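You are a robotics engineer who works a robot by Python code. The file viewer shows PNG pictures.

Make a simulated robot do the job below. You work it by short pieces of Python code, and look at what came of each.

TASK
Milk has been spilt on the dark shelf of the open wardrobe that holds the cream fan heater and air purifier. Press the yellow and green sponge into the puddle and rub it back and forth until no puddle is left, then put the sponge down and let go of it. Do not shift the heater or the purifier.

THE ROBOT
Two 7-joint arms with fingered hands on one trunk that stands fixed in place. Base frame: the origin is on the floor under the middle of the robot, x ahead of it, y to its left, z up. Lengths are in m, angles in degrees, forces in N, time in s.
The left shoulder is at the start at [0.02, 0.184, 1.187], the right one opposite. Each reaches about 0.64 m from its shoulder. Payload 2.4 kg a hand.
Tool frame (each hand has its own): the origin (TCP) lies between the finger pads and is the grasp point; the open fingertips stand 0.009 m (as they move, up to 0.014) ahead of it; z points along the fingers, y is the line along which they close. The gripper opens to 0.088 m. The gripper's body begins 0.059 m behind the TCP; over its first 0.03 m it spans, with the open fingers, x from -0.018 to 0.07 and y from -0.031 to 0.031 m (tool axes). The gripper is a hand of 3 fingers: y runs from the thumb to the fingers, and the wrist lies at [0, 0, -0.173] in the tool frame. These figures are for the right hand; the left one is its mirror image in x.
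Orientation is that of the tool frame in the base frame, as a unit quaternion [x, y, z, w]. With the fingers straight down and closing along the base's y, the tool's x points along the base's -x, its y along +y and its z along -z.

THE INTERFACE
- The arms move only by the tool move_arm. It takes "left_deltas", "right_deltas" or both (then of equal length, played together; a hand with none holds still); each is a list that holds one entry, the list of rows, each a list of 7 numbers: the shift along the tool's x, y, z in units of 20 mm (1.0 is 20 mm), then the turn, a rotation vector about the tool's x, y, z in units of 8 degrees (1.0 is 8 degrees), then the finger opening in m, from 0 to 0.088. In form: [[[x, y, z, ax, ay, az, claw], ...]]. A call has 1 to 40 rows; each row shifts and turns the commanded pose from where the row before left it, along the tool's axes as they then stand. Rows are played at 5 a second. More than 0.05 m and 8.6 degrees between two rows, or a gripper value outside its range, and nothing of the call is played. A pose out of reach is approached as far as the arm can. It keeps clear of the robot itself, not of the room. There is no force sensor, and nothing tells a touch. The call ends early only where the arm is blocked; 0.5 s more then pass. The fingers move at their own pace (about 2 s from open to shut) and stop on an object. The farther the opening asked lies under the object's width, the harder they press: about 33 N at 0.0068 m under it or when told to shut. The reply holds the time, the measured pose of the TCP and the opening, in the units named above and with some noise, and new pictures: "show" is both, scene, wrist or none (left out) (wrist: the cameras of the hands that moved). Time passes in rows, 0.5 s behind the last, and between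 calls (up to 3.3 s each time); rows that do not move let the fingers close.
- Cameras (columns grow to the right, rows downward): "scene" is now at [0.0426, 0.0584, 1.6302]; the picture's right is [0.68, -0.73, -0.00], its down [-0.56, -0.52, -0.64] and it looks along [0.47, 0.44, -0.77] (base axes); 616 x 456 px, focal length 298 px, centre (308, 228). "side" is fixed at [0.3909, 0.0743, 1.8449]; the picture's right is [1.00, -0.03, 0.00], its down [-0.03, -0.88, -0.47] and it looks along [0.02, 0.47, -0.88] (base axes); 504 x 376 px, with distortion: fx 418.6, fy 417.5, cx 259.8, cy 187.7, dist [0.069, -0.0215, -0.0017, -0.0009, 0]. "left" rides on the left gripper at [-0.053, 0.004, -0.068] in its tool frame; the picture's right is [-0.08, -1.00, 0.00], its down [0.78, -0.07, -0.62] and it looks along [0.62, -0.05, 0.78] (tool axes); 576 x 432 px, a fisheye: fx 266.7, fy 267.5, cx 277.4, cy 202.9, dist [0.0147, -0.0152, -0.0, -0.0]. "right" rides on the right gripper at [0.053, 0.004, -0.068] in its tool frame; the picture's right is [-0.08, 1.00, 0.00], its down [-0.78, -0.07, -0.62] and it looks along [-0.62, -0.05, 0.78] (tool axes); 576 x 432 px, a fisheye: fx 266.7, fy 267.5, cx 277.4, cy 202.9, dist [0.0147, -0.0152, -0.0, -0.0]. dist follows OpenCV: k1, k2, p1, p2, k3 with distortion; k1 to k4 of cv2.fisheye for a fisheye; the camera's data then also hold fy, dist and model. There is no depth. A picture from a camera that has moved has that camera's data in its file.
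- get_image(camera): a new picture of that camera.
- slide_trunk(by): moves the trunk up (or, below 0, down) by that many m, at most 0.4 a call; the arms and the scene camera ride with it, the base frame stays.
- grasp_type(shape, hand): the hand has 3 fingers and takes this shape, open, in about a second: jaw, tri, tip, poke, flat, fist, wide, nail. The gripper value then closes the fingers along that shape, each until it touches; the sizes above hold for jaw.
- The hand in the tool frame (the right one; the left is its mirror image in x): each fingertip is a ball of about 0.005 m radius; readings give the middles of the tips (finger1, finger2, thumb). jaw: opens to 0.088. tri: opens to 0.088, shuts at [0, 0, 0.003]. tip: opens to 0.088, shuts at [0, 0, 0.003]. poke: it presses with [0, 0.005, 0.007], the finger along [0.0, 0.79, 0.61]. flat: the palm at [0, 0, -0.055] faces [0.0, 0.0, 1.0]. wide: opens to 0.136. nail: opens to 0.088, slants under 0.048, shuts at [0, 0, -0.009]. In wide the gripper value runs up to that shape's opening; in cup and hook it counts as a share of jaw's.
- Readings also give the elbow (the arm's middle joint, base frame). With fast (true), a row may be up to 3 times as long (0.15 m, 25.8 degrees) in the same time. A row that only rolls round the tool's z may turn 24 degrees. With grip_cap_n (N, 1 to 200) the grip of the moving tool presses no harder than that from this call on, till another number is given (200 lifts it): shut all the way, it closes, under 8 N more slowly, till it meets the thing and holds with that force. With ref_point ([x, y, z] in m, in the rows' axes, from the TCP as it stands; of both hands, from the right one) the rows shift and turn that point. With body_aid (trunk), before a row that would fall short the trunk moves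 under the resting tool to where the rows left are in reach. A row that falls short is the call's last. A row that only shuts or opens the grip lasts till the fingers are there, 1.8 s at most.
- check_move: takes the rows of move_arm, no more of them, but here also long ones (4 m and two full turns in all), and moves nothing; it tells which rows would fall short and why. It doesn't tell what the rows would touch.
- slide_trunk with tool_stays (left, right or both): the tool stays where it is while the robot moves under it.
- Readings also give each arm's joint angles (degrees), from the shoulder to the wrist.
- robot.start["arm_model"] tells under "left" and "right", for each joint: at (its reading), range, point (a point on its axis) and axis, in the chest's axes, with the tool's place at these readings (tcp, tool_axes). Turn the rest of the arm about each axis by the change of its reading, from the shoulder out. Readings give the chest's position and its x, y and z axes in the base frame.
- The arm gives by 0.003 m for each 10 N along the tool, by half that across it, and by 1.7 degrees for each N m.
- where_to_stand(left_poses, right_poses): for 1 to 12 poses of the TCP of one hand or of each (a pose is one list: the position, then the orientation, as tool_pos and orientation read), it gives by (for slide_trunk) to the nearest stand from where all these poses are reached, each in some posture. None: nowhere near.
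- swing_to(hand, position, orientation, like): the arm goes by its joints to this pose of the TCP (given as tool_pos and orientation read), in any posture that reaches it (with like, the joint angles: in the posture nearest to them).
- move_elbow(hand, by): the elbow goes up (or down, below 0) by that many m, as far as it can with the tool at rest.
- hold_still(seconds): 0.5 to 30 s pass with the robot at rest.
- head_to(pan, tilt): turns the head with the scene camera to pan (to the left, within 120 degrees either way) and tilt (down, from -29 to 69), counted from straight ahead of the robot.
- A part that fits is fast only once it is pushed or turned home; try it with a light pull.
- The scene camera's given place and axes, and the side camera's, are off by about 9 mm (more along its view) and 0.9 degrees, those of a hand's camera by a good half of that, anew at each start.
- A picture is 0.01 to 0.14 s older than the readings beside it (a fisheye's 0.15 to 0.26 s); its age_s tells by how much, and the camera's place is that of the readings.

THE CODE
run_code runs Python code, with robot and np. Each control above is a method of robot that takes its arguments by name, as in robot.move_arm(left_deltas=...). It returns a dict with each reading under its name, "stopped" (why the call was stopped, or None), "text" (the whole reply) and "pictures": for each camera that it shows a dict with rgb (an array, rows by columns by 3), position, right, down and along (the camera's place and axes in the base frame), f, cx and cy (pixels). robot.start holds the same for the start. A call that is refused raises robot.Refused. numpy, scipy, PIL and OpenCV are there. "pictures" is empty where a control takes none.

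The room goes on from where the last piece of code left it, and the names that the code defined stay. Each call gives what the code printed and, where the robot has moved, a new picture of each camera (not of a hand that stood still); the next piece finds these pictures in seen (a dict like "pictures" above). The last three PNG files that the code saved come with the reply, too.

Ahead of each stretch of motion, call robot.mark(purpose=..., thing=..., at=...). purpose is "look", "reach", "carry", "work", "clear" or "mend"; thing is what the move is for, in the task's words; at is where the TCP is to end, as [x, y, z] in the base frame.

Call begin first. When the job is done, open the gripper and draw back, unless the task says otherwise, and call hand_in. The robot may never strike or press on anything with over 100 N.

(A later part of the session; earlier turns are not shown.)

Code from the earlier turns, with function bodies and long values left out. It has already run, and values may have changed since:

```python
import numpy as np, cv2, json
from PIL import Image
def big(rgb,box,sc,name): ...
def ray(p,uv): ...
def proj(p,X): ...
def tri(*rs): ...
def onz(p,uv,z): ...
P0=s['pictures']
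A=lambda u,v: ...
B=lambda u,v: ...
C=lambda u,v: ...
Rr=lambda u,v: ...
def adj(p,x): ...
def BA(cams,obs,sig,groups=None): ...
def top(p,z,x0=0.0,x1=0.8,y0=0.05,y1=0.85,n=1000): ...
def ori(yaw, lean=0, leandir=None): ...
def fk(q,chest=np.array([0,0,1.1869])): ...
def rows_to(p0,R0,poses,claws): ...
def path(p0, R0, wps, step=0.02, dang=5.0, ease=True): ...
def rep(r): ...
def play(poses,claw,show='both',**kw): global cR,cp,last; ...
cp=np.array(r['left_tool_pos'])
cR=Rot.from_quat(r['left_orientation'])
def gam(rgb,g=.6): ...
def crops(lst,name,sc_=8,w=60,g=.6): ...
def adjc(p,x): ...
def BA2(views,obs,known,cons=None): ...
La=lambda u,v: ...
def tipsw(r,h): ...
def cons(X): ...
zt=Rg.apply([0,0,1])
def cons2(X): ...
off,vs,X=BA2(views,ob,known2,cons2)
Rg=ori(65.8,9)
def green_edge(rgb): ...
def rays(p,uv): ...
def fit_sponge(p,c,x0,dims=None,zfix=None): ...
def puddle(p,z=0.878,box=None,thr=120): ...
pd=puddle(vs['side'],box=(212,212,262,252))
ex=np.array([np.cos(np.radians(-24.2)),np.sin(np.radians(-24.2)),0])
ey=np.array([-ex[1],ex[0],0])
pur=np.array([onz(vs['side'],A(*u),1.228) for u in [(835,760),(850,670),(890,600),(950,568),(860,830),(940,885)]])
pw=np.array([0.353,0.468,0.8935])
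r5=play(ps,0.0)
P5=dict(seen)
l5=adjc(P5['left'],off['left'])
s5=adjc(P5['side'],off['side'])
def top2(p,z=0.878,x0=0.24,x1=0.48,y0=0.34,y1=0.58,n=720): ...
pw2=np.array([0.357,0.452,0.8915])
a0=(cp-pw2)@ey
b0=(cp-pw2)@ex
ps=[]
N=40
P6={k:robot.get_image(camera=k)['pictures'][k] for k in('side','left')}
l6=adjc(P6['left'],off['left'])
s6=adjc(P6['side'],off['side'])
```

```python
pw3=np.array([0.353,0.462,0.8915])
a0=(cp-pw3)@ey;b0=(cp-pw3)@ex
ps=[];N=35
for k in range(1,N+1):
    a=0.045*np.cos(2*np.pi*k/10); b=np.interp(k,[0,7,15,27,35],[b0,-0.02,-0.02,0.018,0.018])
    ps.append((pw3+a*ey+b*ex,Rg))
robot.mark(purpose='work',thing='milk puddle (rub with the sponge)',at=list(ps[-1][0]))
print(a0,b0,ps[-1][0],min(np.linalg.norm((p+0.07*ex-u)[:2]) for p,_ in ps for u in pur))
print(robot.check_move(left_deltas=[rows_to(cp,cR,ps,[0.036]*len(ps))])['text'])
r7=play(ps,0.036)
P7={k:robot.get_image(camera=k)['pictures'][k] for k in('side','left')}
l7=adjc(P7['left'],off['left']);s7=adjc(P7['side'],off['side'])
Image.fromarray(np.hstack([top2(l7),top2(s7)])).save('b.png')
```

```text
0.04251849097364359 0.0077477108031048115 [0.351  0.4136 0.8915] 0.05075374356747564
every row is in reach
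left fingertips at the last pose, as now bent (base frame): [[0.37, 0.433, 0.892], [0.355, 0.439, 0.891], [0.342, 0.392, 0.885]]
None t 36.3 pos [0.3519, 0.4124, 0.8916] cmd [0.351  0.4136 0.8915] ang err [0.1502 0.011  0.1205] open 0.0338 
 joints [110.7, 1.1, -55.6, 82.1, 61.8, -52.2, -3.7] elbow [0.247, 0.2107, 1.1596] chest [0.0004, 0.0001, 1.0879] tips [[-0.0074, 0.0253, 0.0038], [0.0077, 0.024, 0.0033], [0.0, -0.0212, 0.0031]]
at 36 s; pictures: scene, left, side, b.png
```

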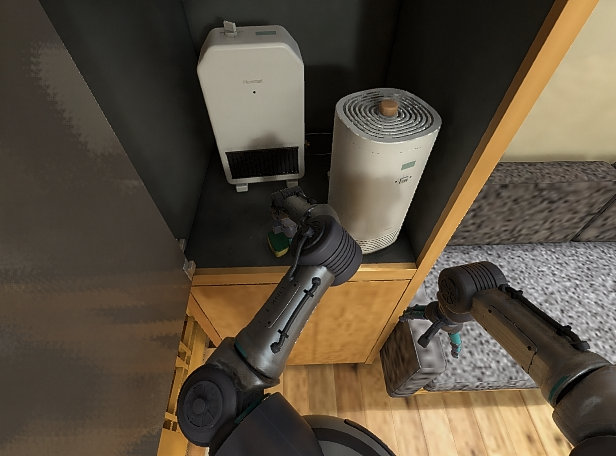

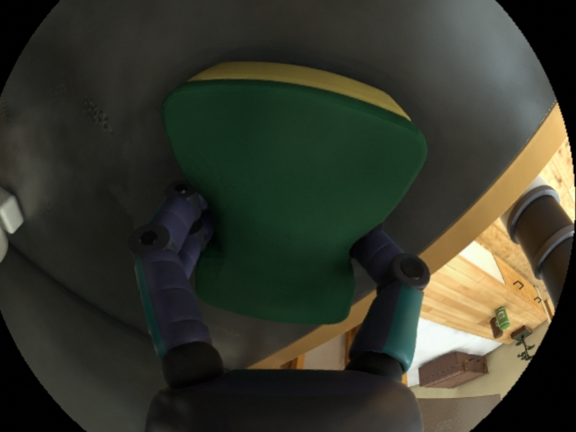

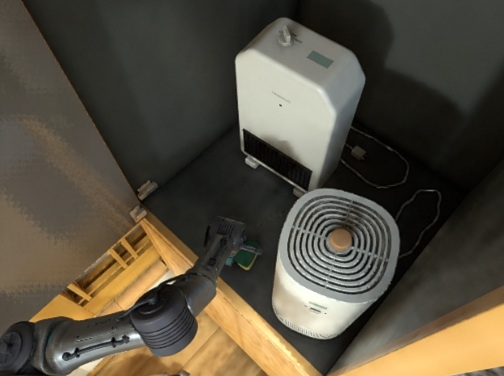

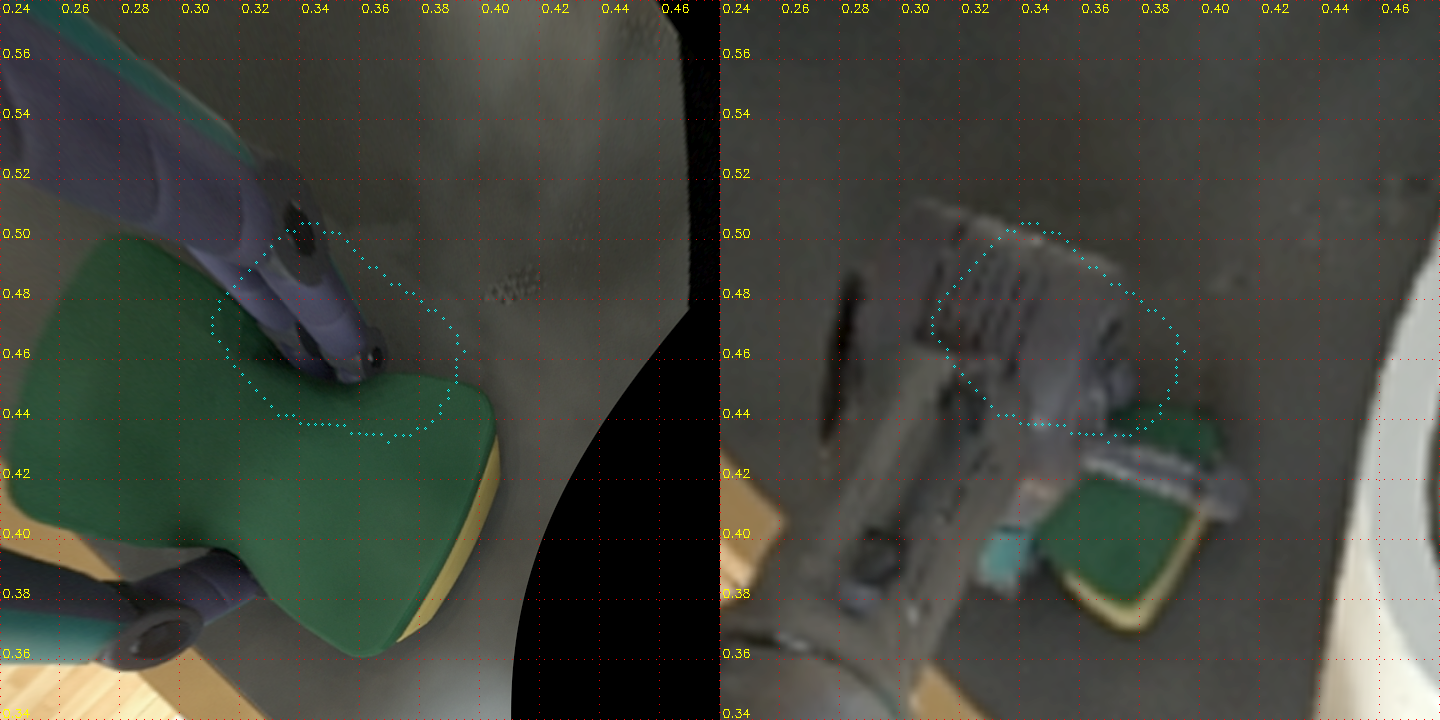

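```python
pp=np.array([0.2862,0.585,0.8965])
robot.mark(purpose='carry',thing='yellow and green sponge',at=list(pp))
ps=path(cp,cR,[(cp+[-0.002,0.006,0.022],Rg),((cp+pp)/2+[0,0,0.038],Rg),(pp+[0.002,-0.005,0.022],Rg),(pp,Rg)],step=0.02)
print(robot.check_move(left_deltas=[rows_to(cp,cR,ps,[0.036]*len(ps))])['text'])
r8=play(ps,0.036)
P8={k:robot.get_image(camera=k)['pictures'][k] for k in('side','left','scene')}
Image.fromarray(np.hstack([top2(adjc(P8[k],off[k])) for k in('scene','side')])).save('b.png')
big(gam(P8['side']['rgb']),(130,130,330,290),6,'a.png')
```

```text
every row is in reach
left fingertips at the last pose, as now bent (base frame): [[0.305, 0.606, 0.897], [0.29, 0.611, 0.897], [0.279, 0.567, 0.891]]
None t 39.6 pos [0.2867, 0.5863, 0.896] cmd [0.2862 0.585  0.8965] ang err [0.0625 0.1467 0.1274] open 0.0327 
 joints [100.2, 43.5, -58.3, 31.9, 52.8, -68.5, -3.1] elbow [0.177, 0.3649, 1.1039] chest [0.0001, 0.0006, 1.0855] tips [[-0.0078, 0.0231, 0.0032], [0.0076, 0.023, 0.0041], [-0.0002, -0.0229, 0.003]]
at 40 s; pictures: scene, left, side, b.png, a.png
```

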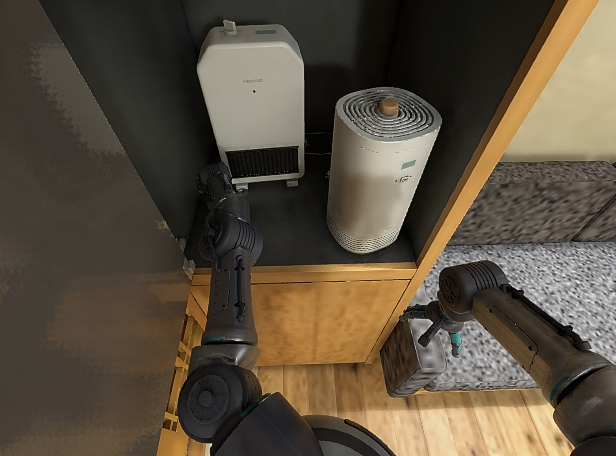

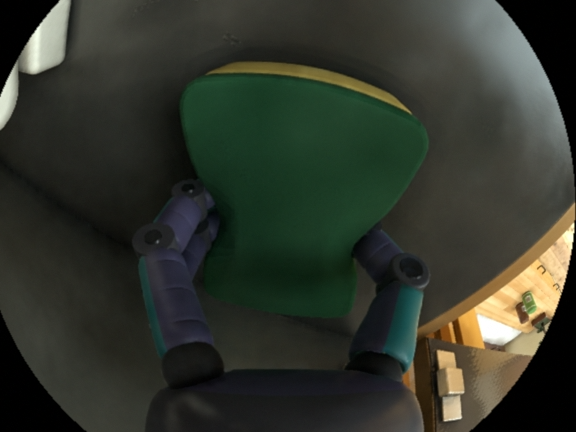

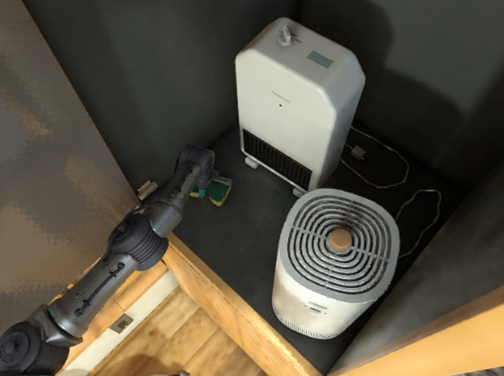

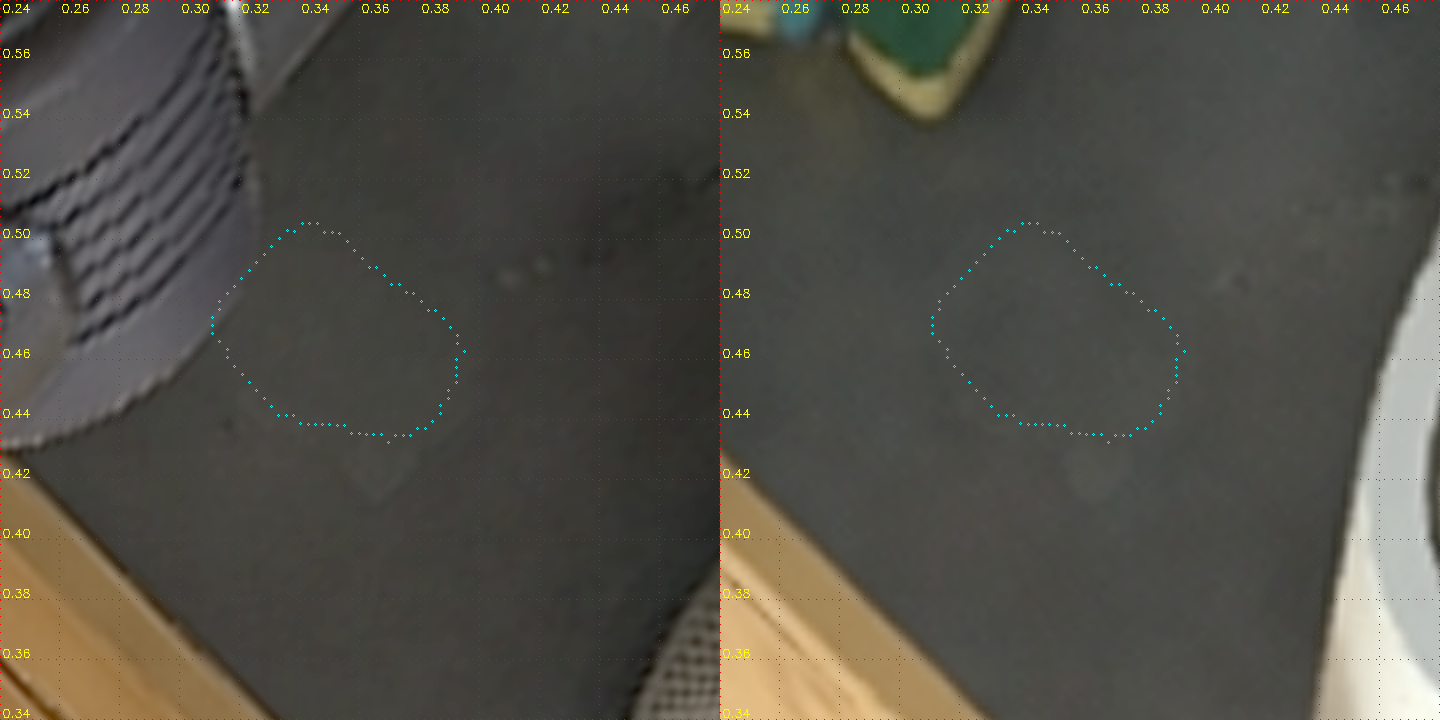

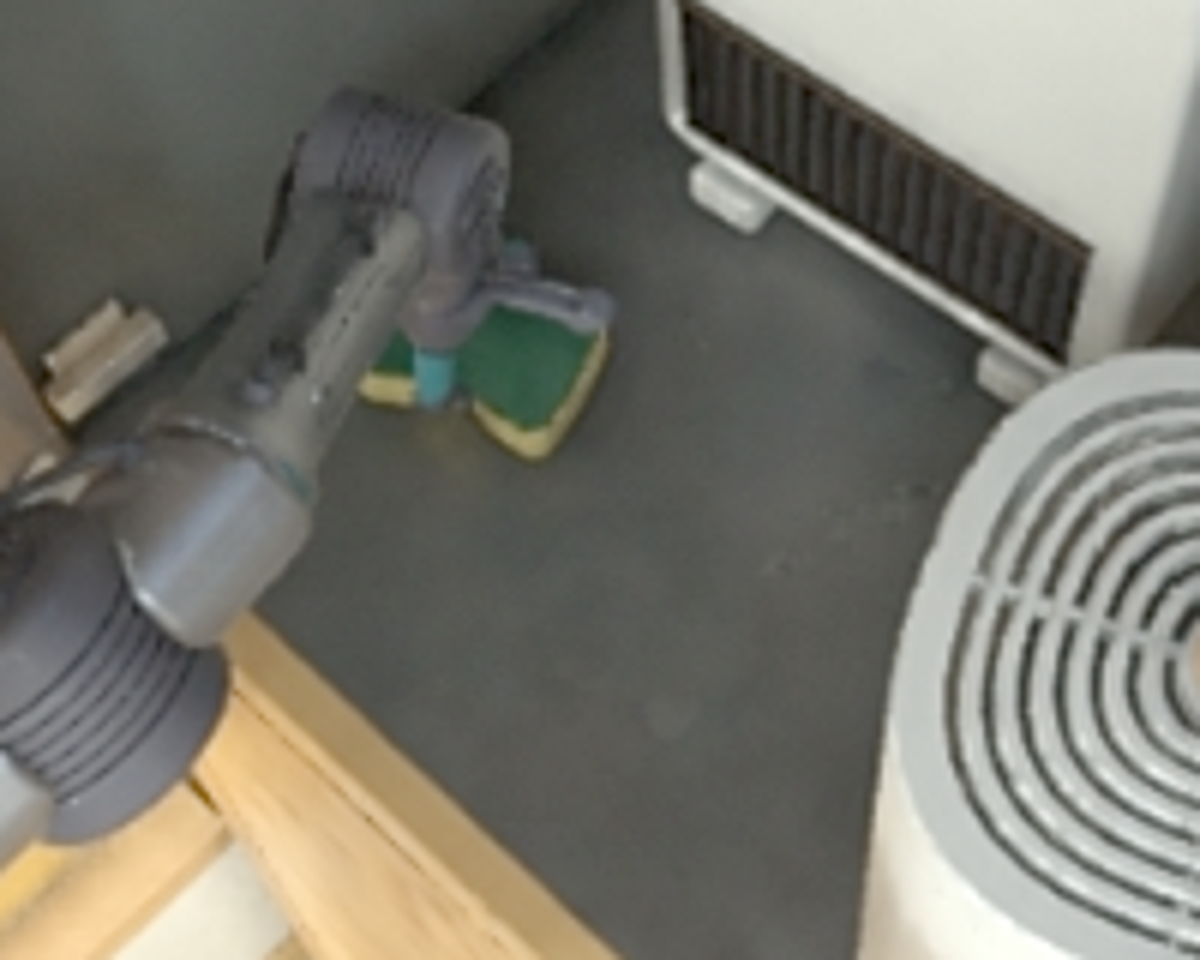

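```python
pe=np.array([0.17,0.39,1.04])
robot.mark(purpose='clear',thing='yellow and green sponge',at=list(pe))
p1=cp+[0,0,0.002]
ps=[(p1,Rg),(p1,Rg)];cl=[0.05,0.088]
mv=path(p1,Rg,[(p1-0.045*zt,Rg),(np.array([0.255,0.53,0.995]),Rg),(pe,ori(70,3))],step=0.024)
ps+=mv;cl+=[0.088]*len(mv)
print(robot.check_move(left_deltas=[rows_to(cp,cR,ps,cl)])['text'])
r9=play(ps,cl)
P9={k:robot.get_image(camera=k)['pictures'][k] for k in('side','scene')}
big(np.hstack([gam(P0['side']['rgb'])[:,100:440],gam(P9['side']['rgb'])[:,100:440]]),(0,0,680,376),2,'a.png')
big(gam(P9['side']['rgb']),(130,130,330,290),6,'b.png')
g=lambda a:cv2.cvtColor(a,cv2.COLOR_RGB2GRAY).astype(np.float32)
for n,(x0,y0,x1,y1) in {'heater':(235,15,370,180),'purifier':(275,185,405,340)}.items():
    print(n,cv2.phaseCorrelate(g(P0['side']['rgb'])[y0:y1,x0:x1].copy(),g(P9['side']['rgb'])[y0:y1,x0:x1].copy()))
```

```text
every row is in reach
left fingertips at the last pose, as now bent (base frame): [[0.187, 0.411, 1.038], [0.171, 0.415, 1.038], [0.163, 0.369, 1.036]]
None t 44.6 pos [0.1712, 0.3906, 1.0401] cmd [0.17 0.39 1.04] ang err [ 0.0384  0.064  -0.2797] open 0.0879 
 joints [140.3, -10.4, -81.9, 119.5, 45.2, -68.0, -27.8] elbow [0.1762, 0.1665, 1.2677] chest [0.0004, 0.0004, 1.0863] tips [[-0.0082, 0.0493, 0.0039], [0.0083, 0.0488, 0.0036], [0.0001, -0.0495, 0.0034]]
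heater ((0.5376119244699993, 0.021390797773520376), 0.8283319342970358)
purifier ((0.33014286804272786, 0.08097899064777891), 0.9472114257459288)
at 45 s; pictures: scene, left, side, a.png, b.png
```

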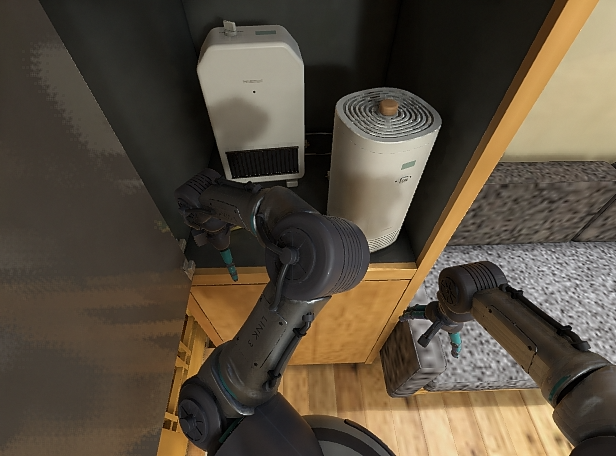

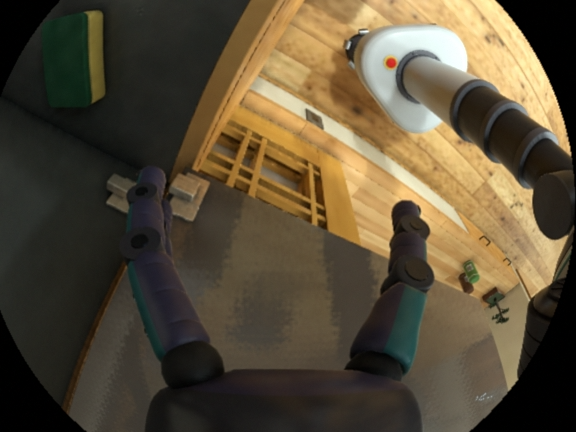

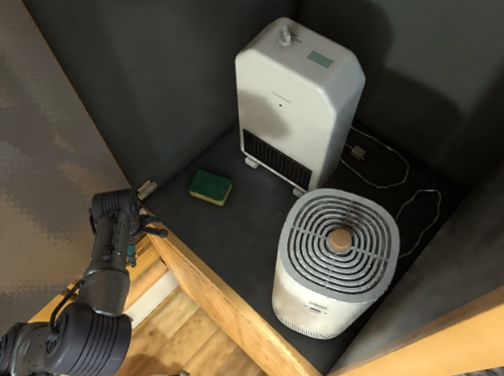

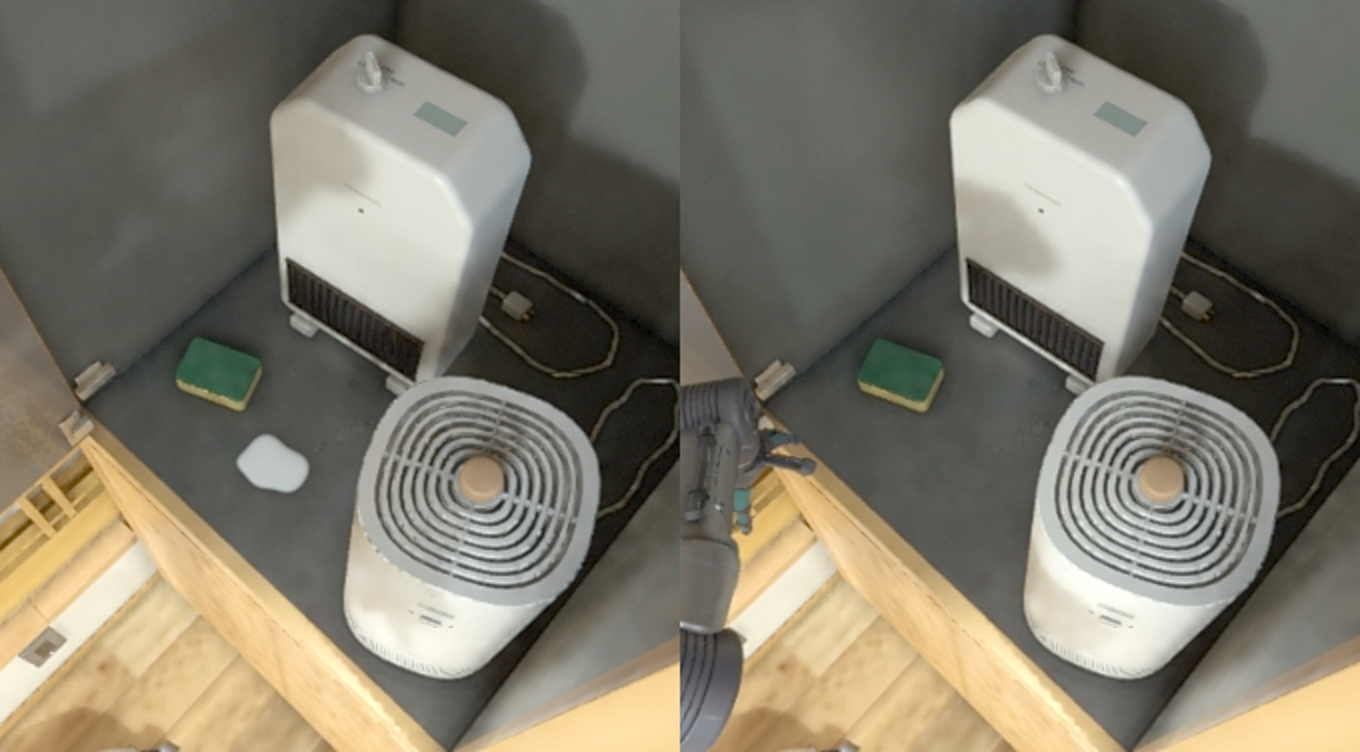

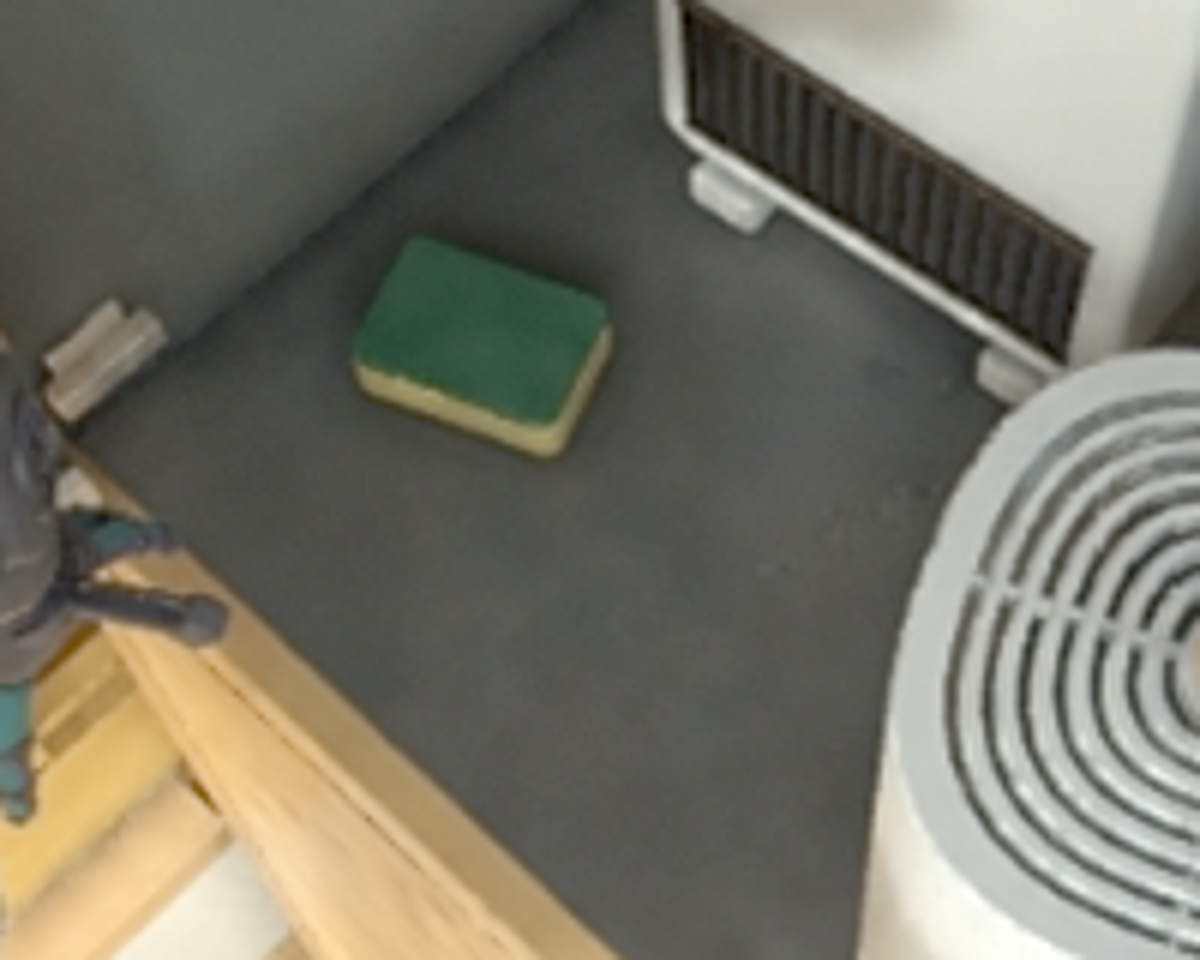

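Request:
hand_in()

```text
Handed in.
```

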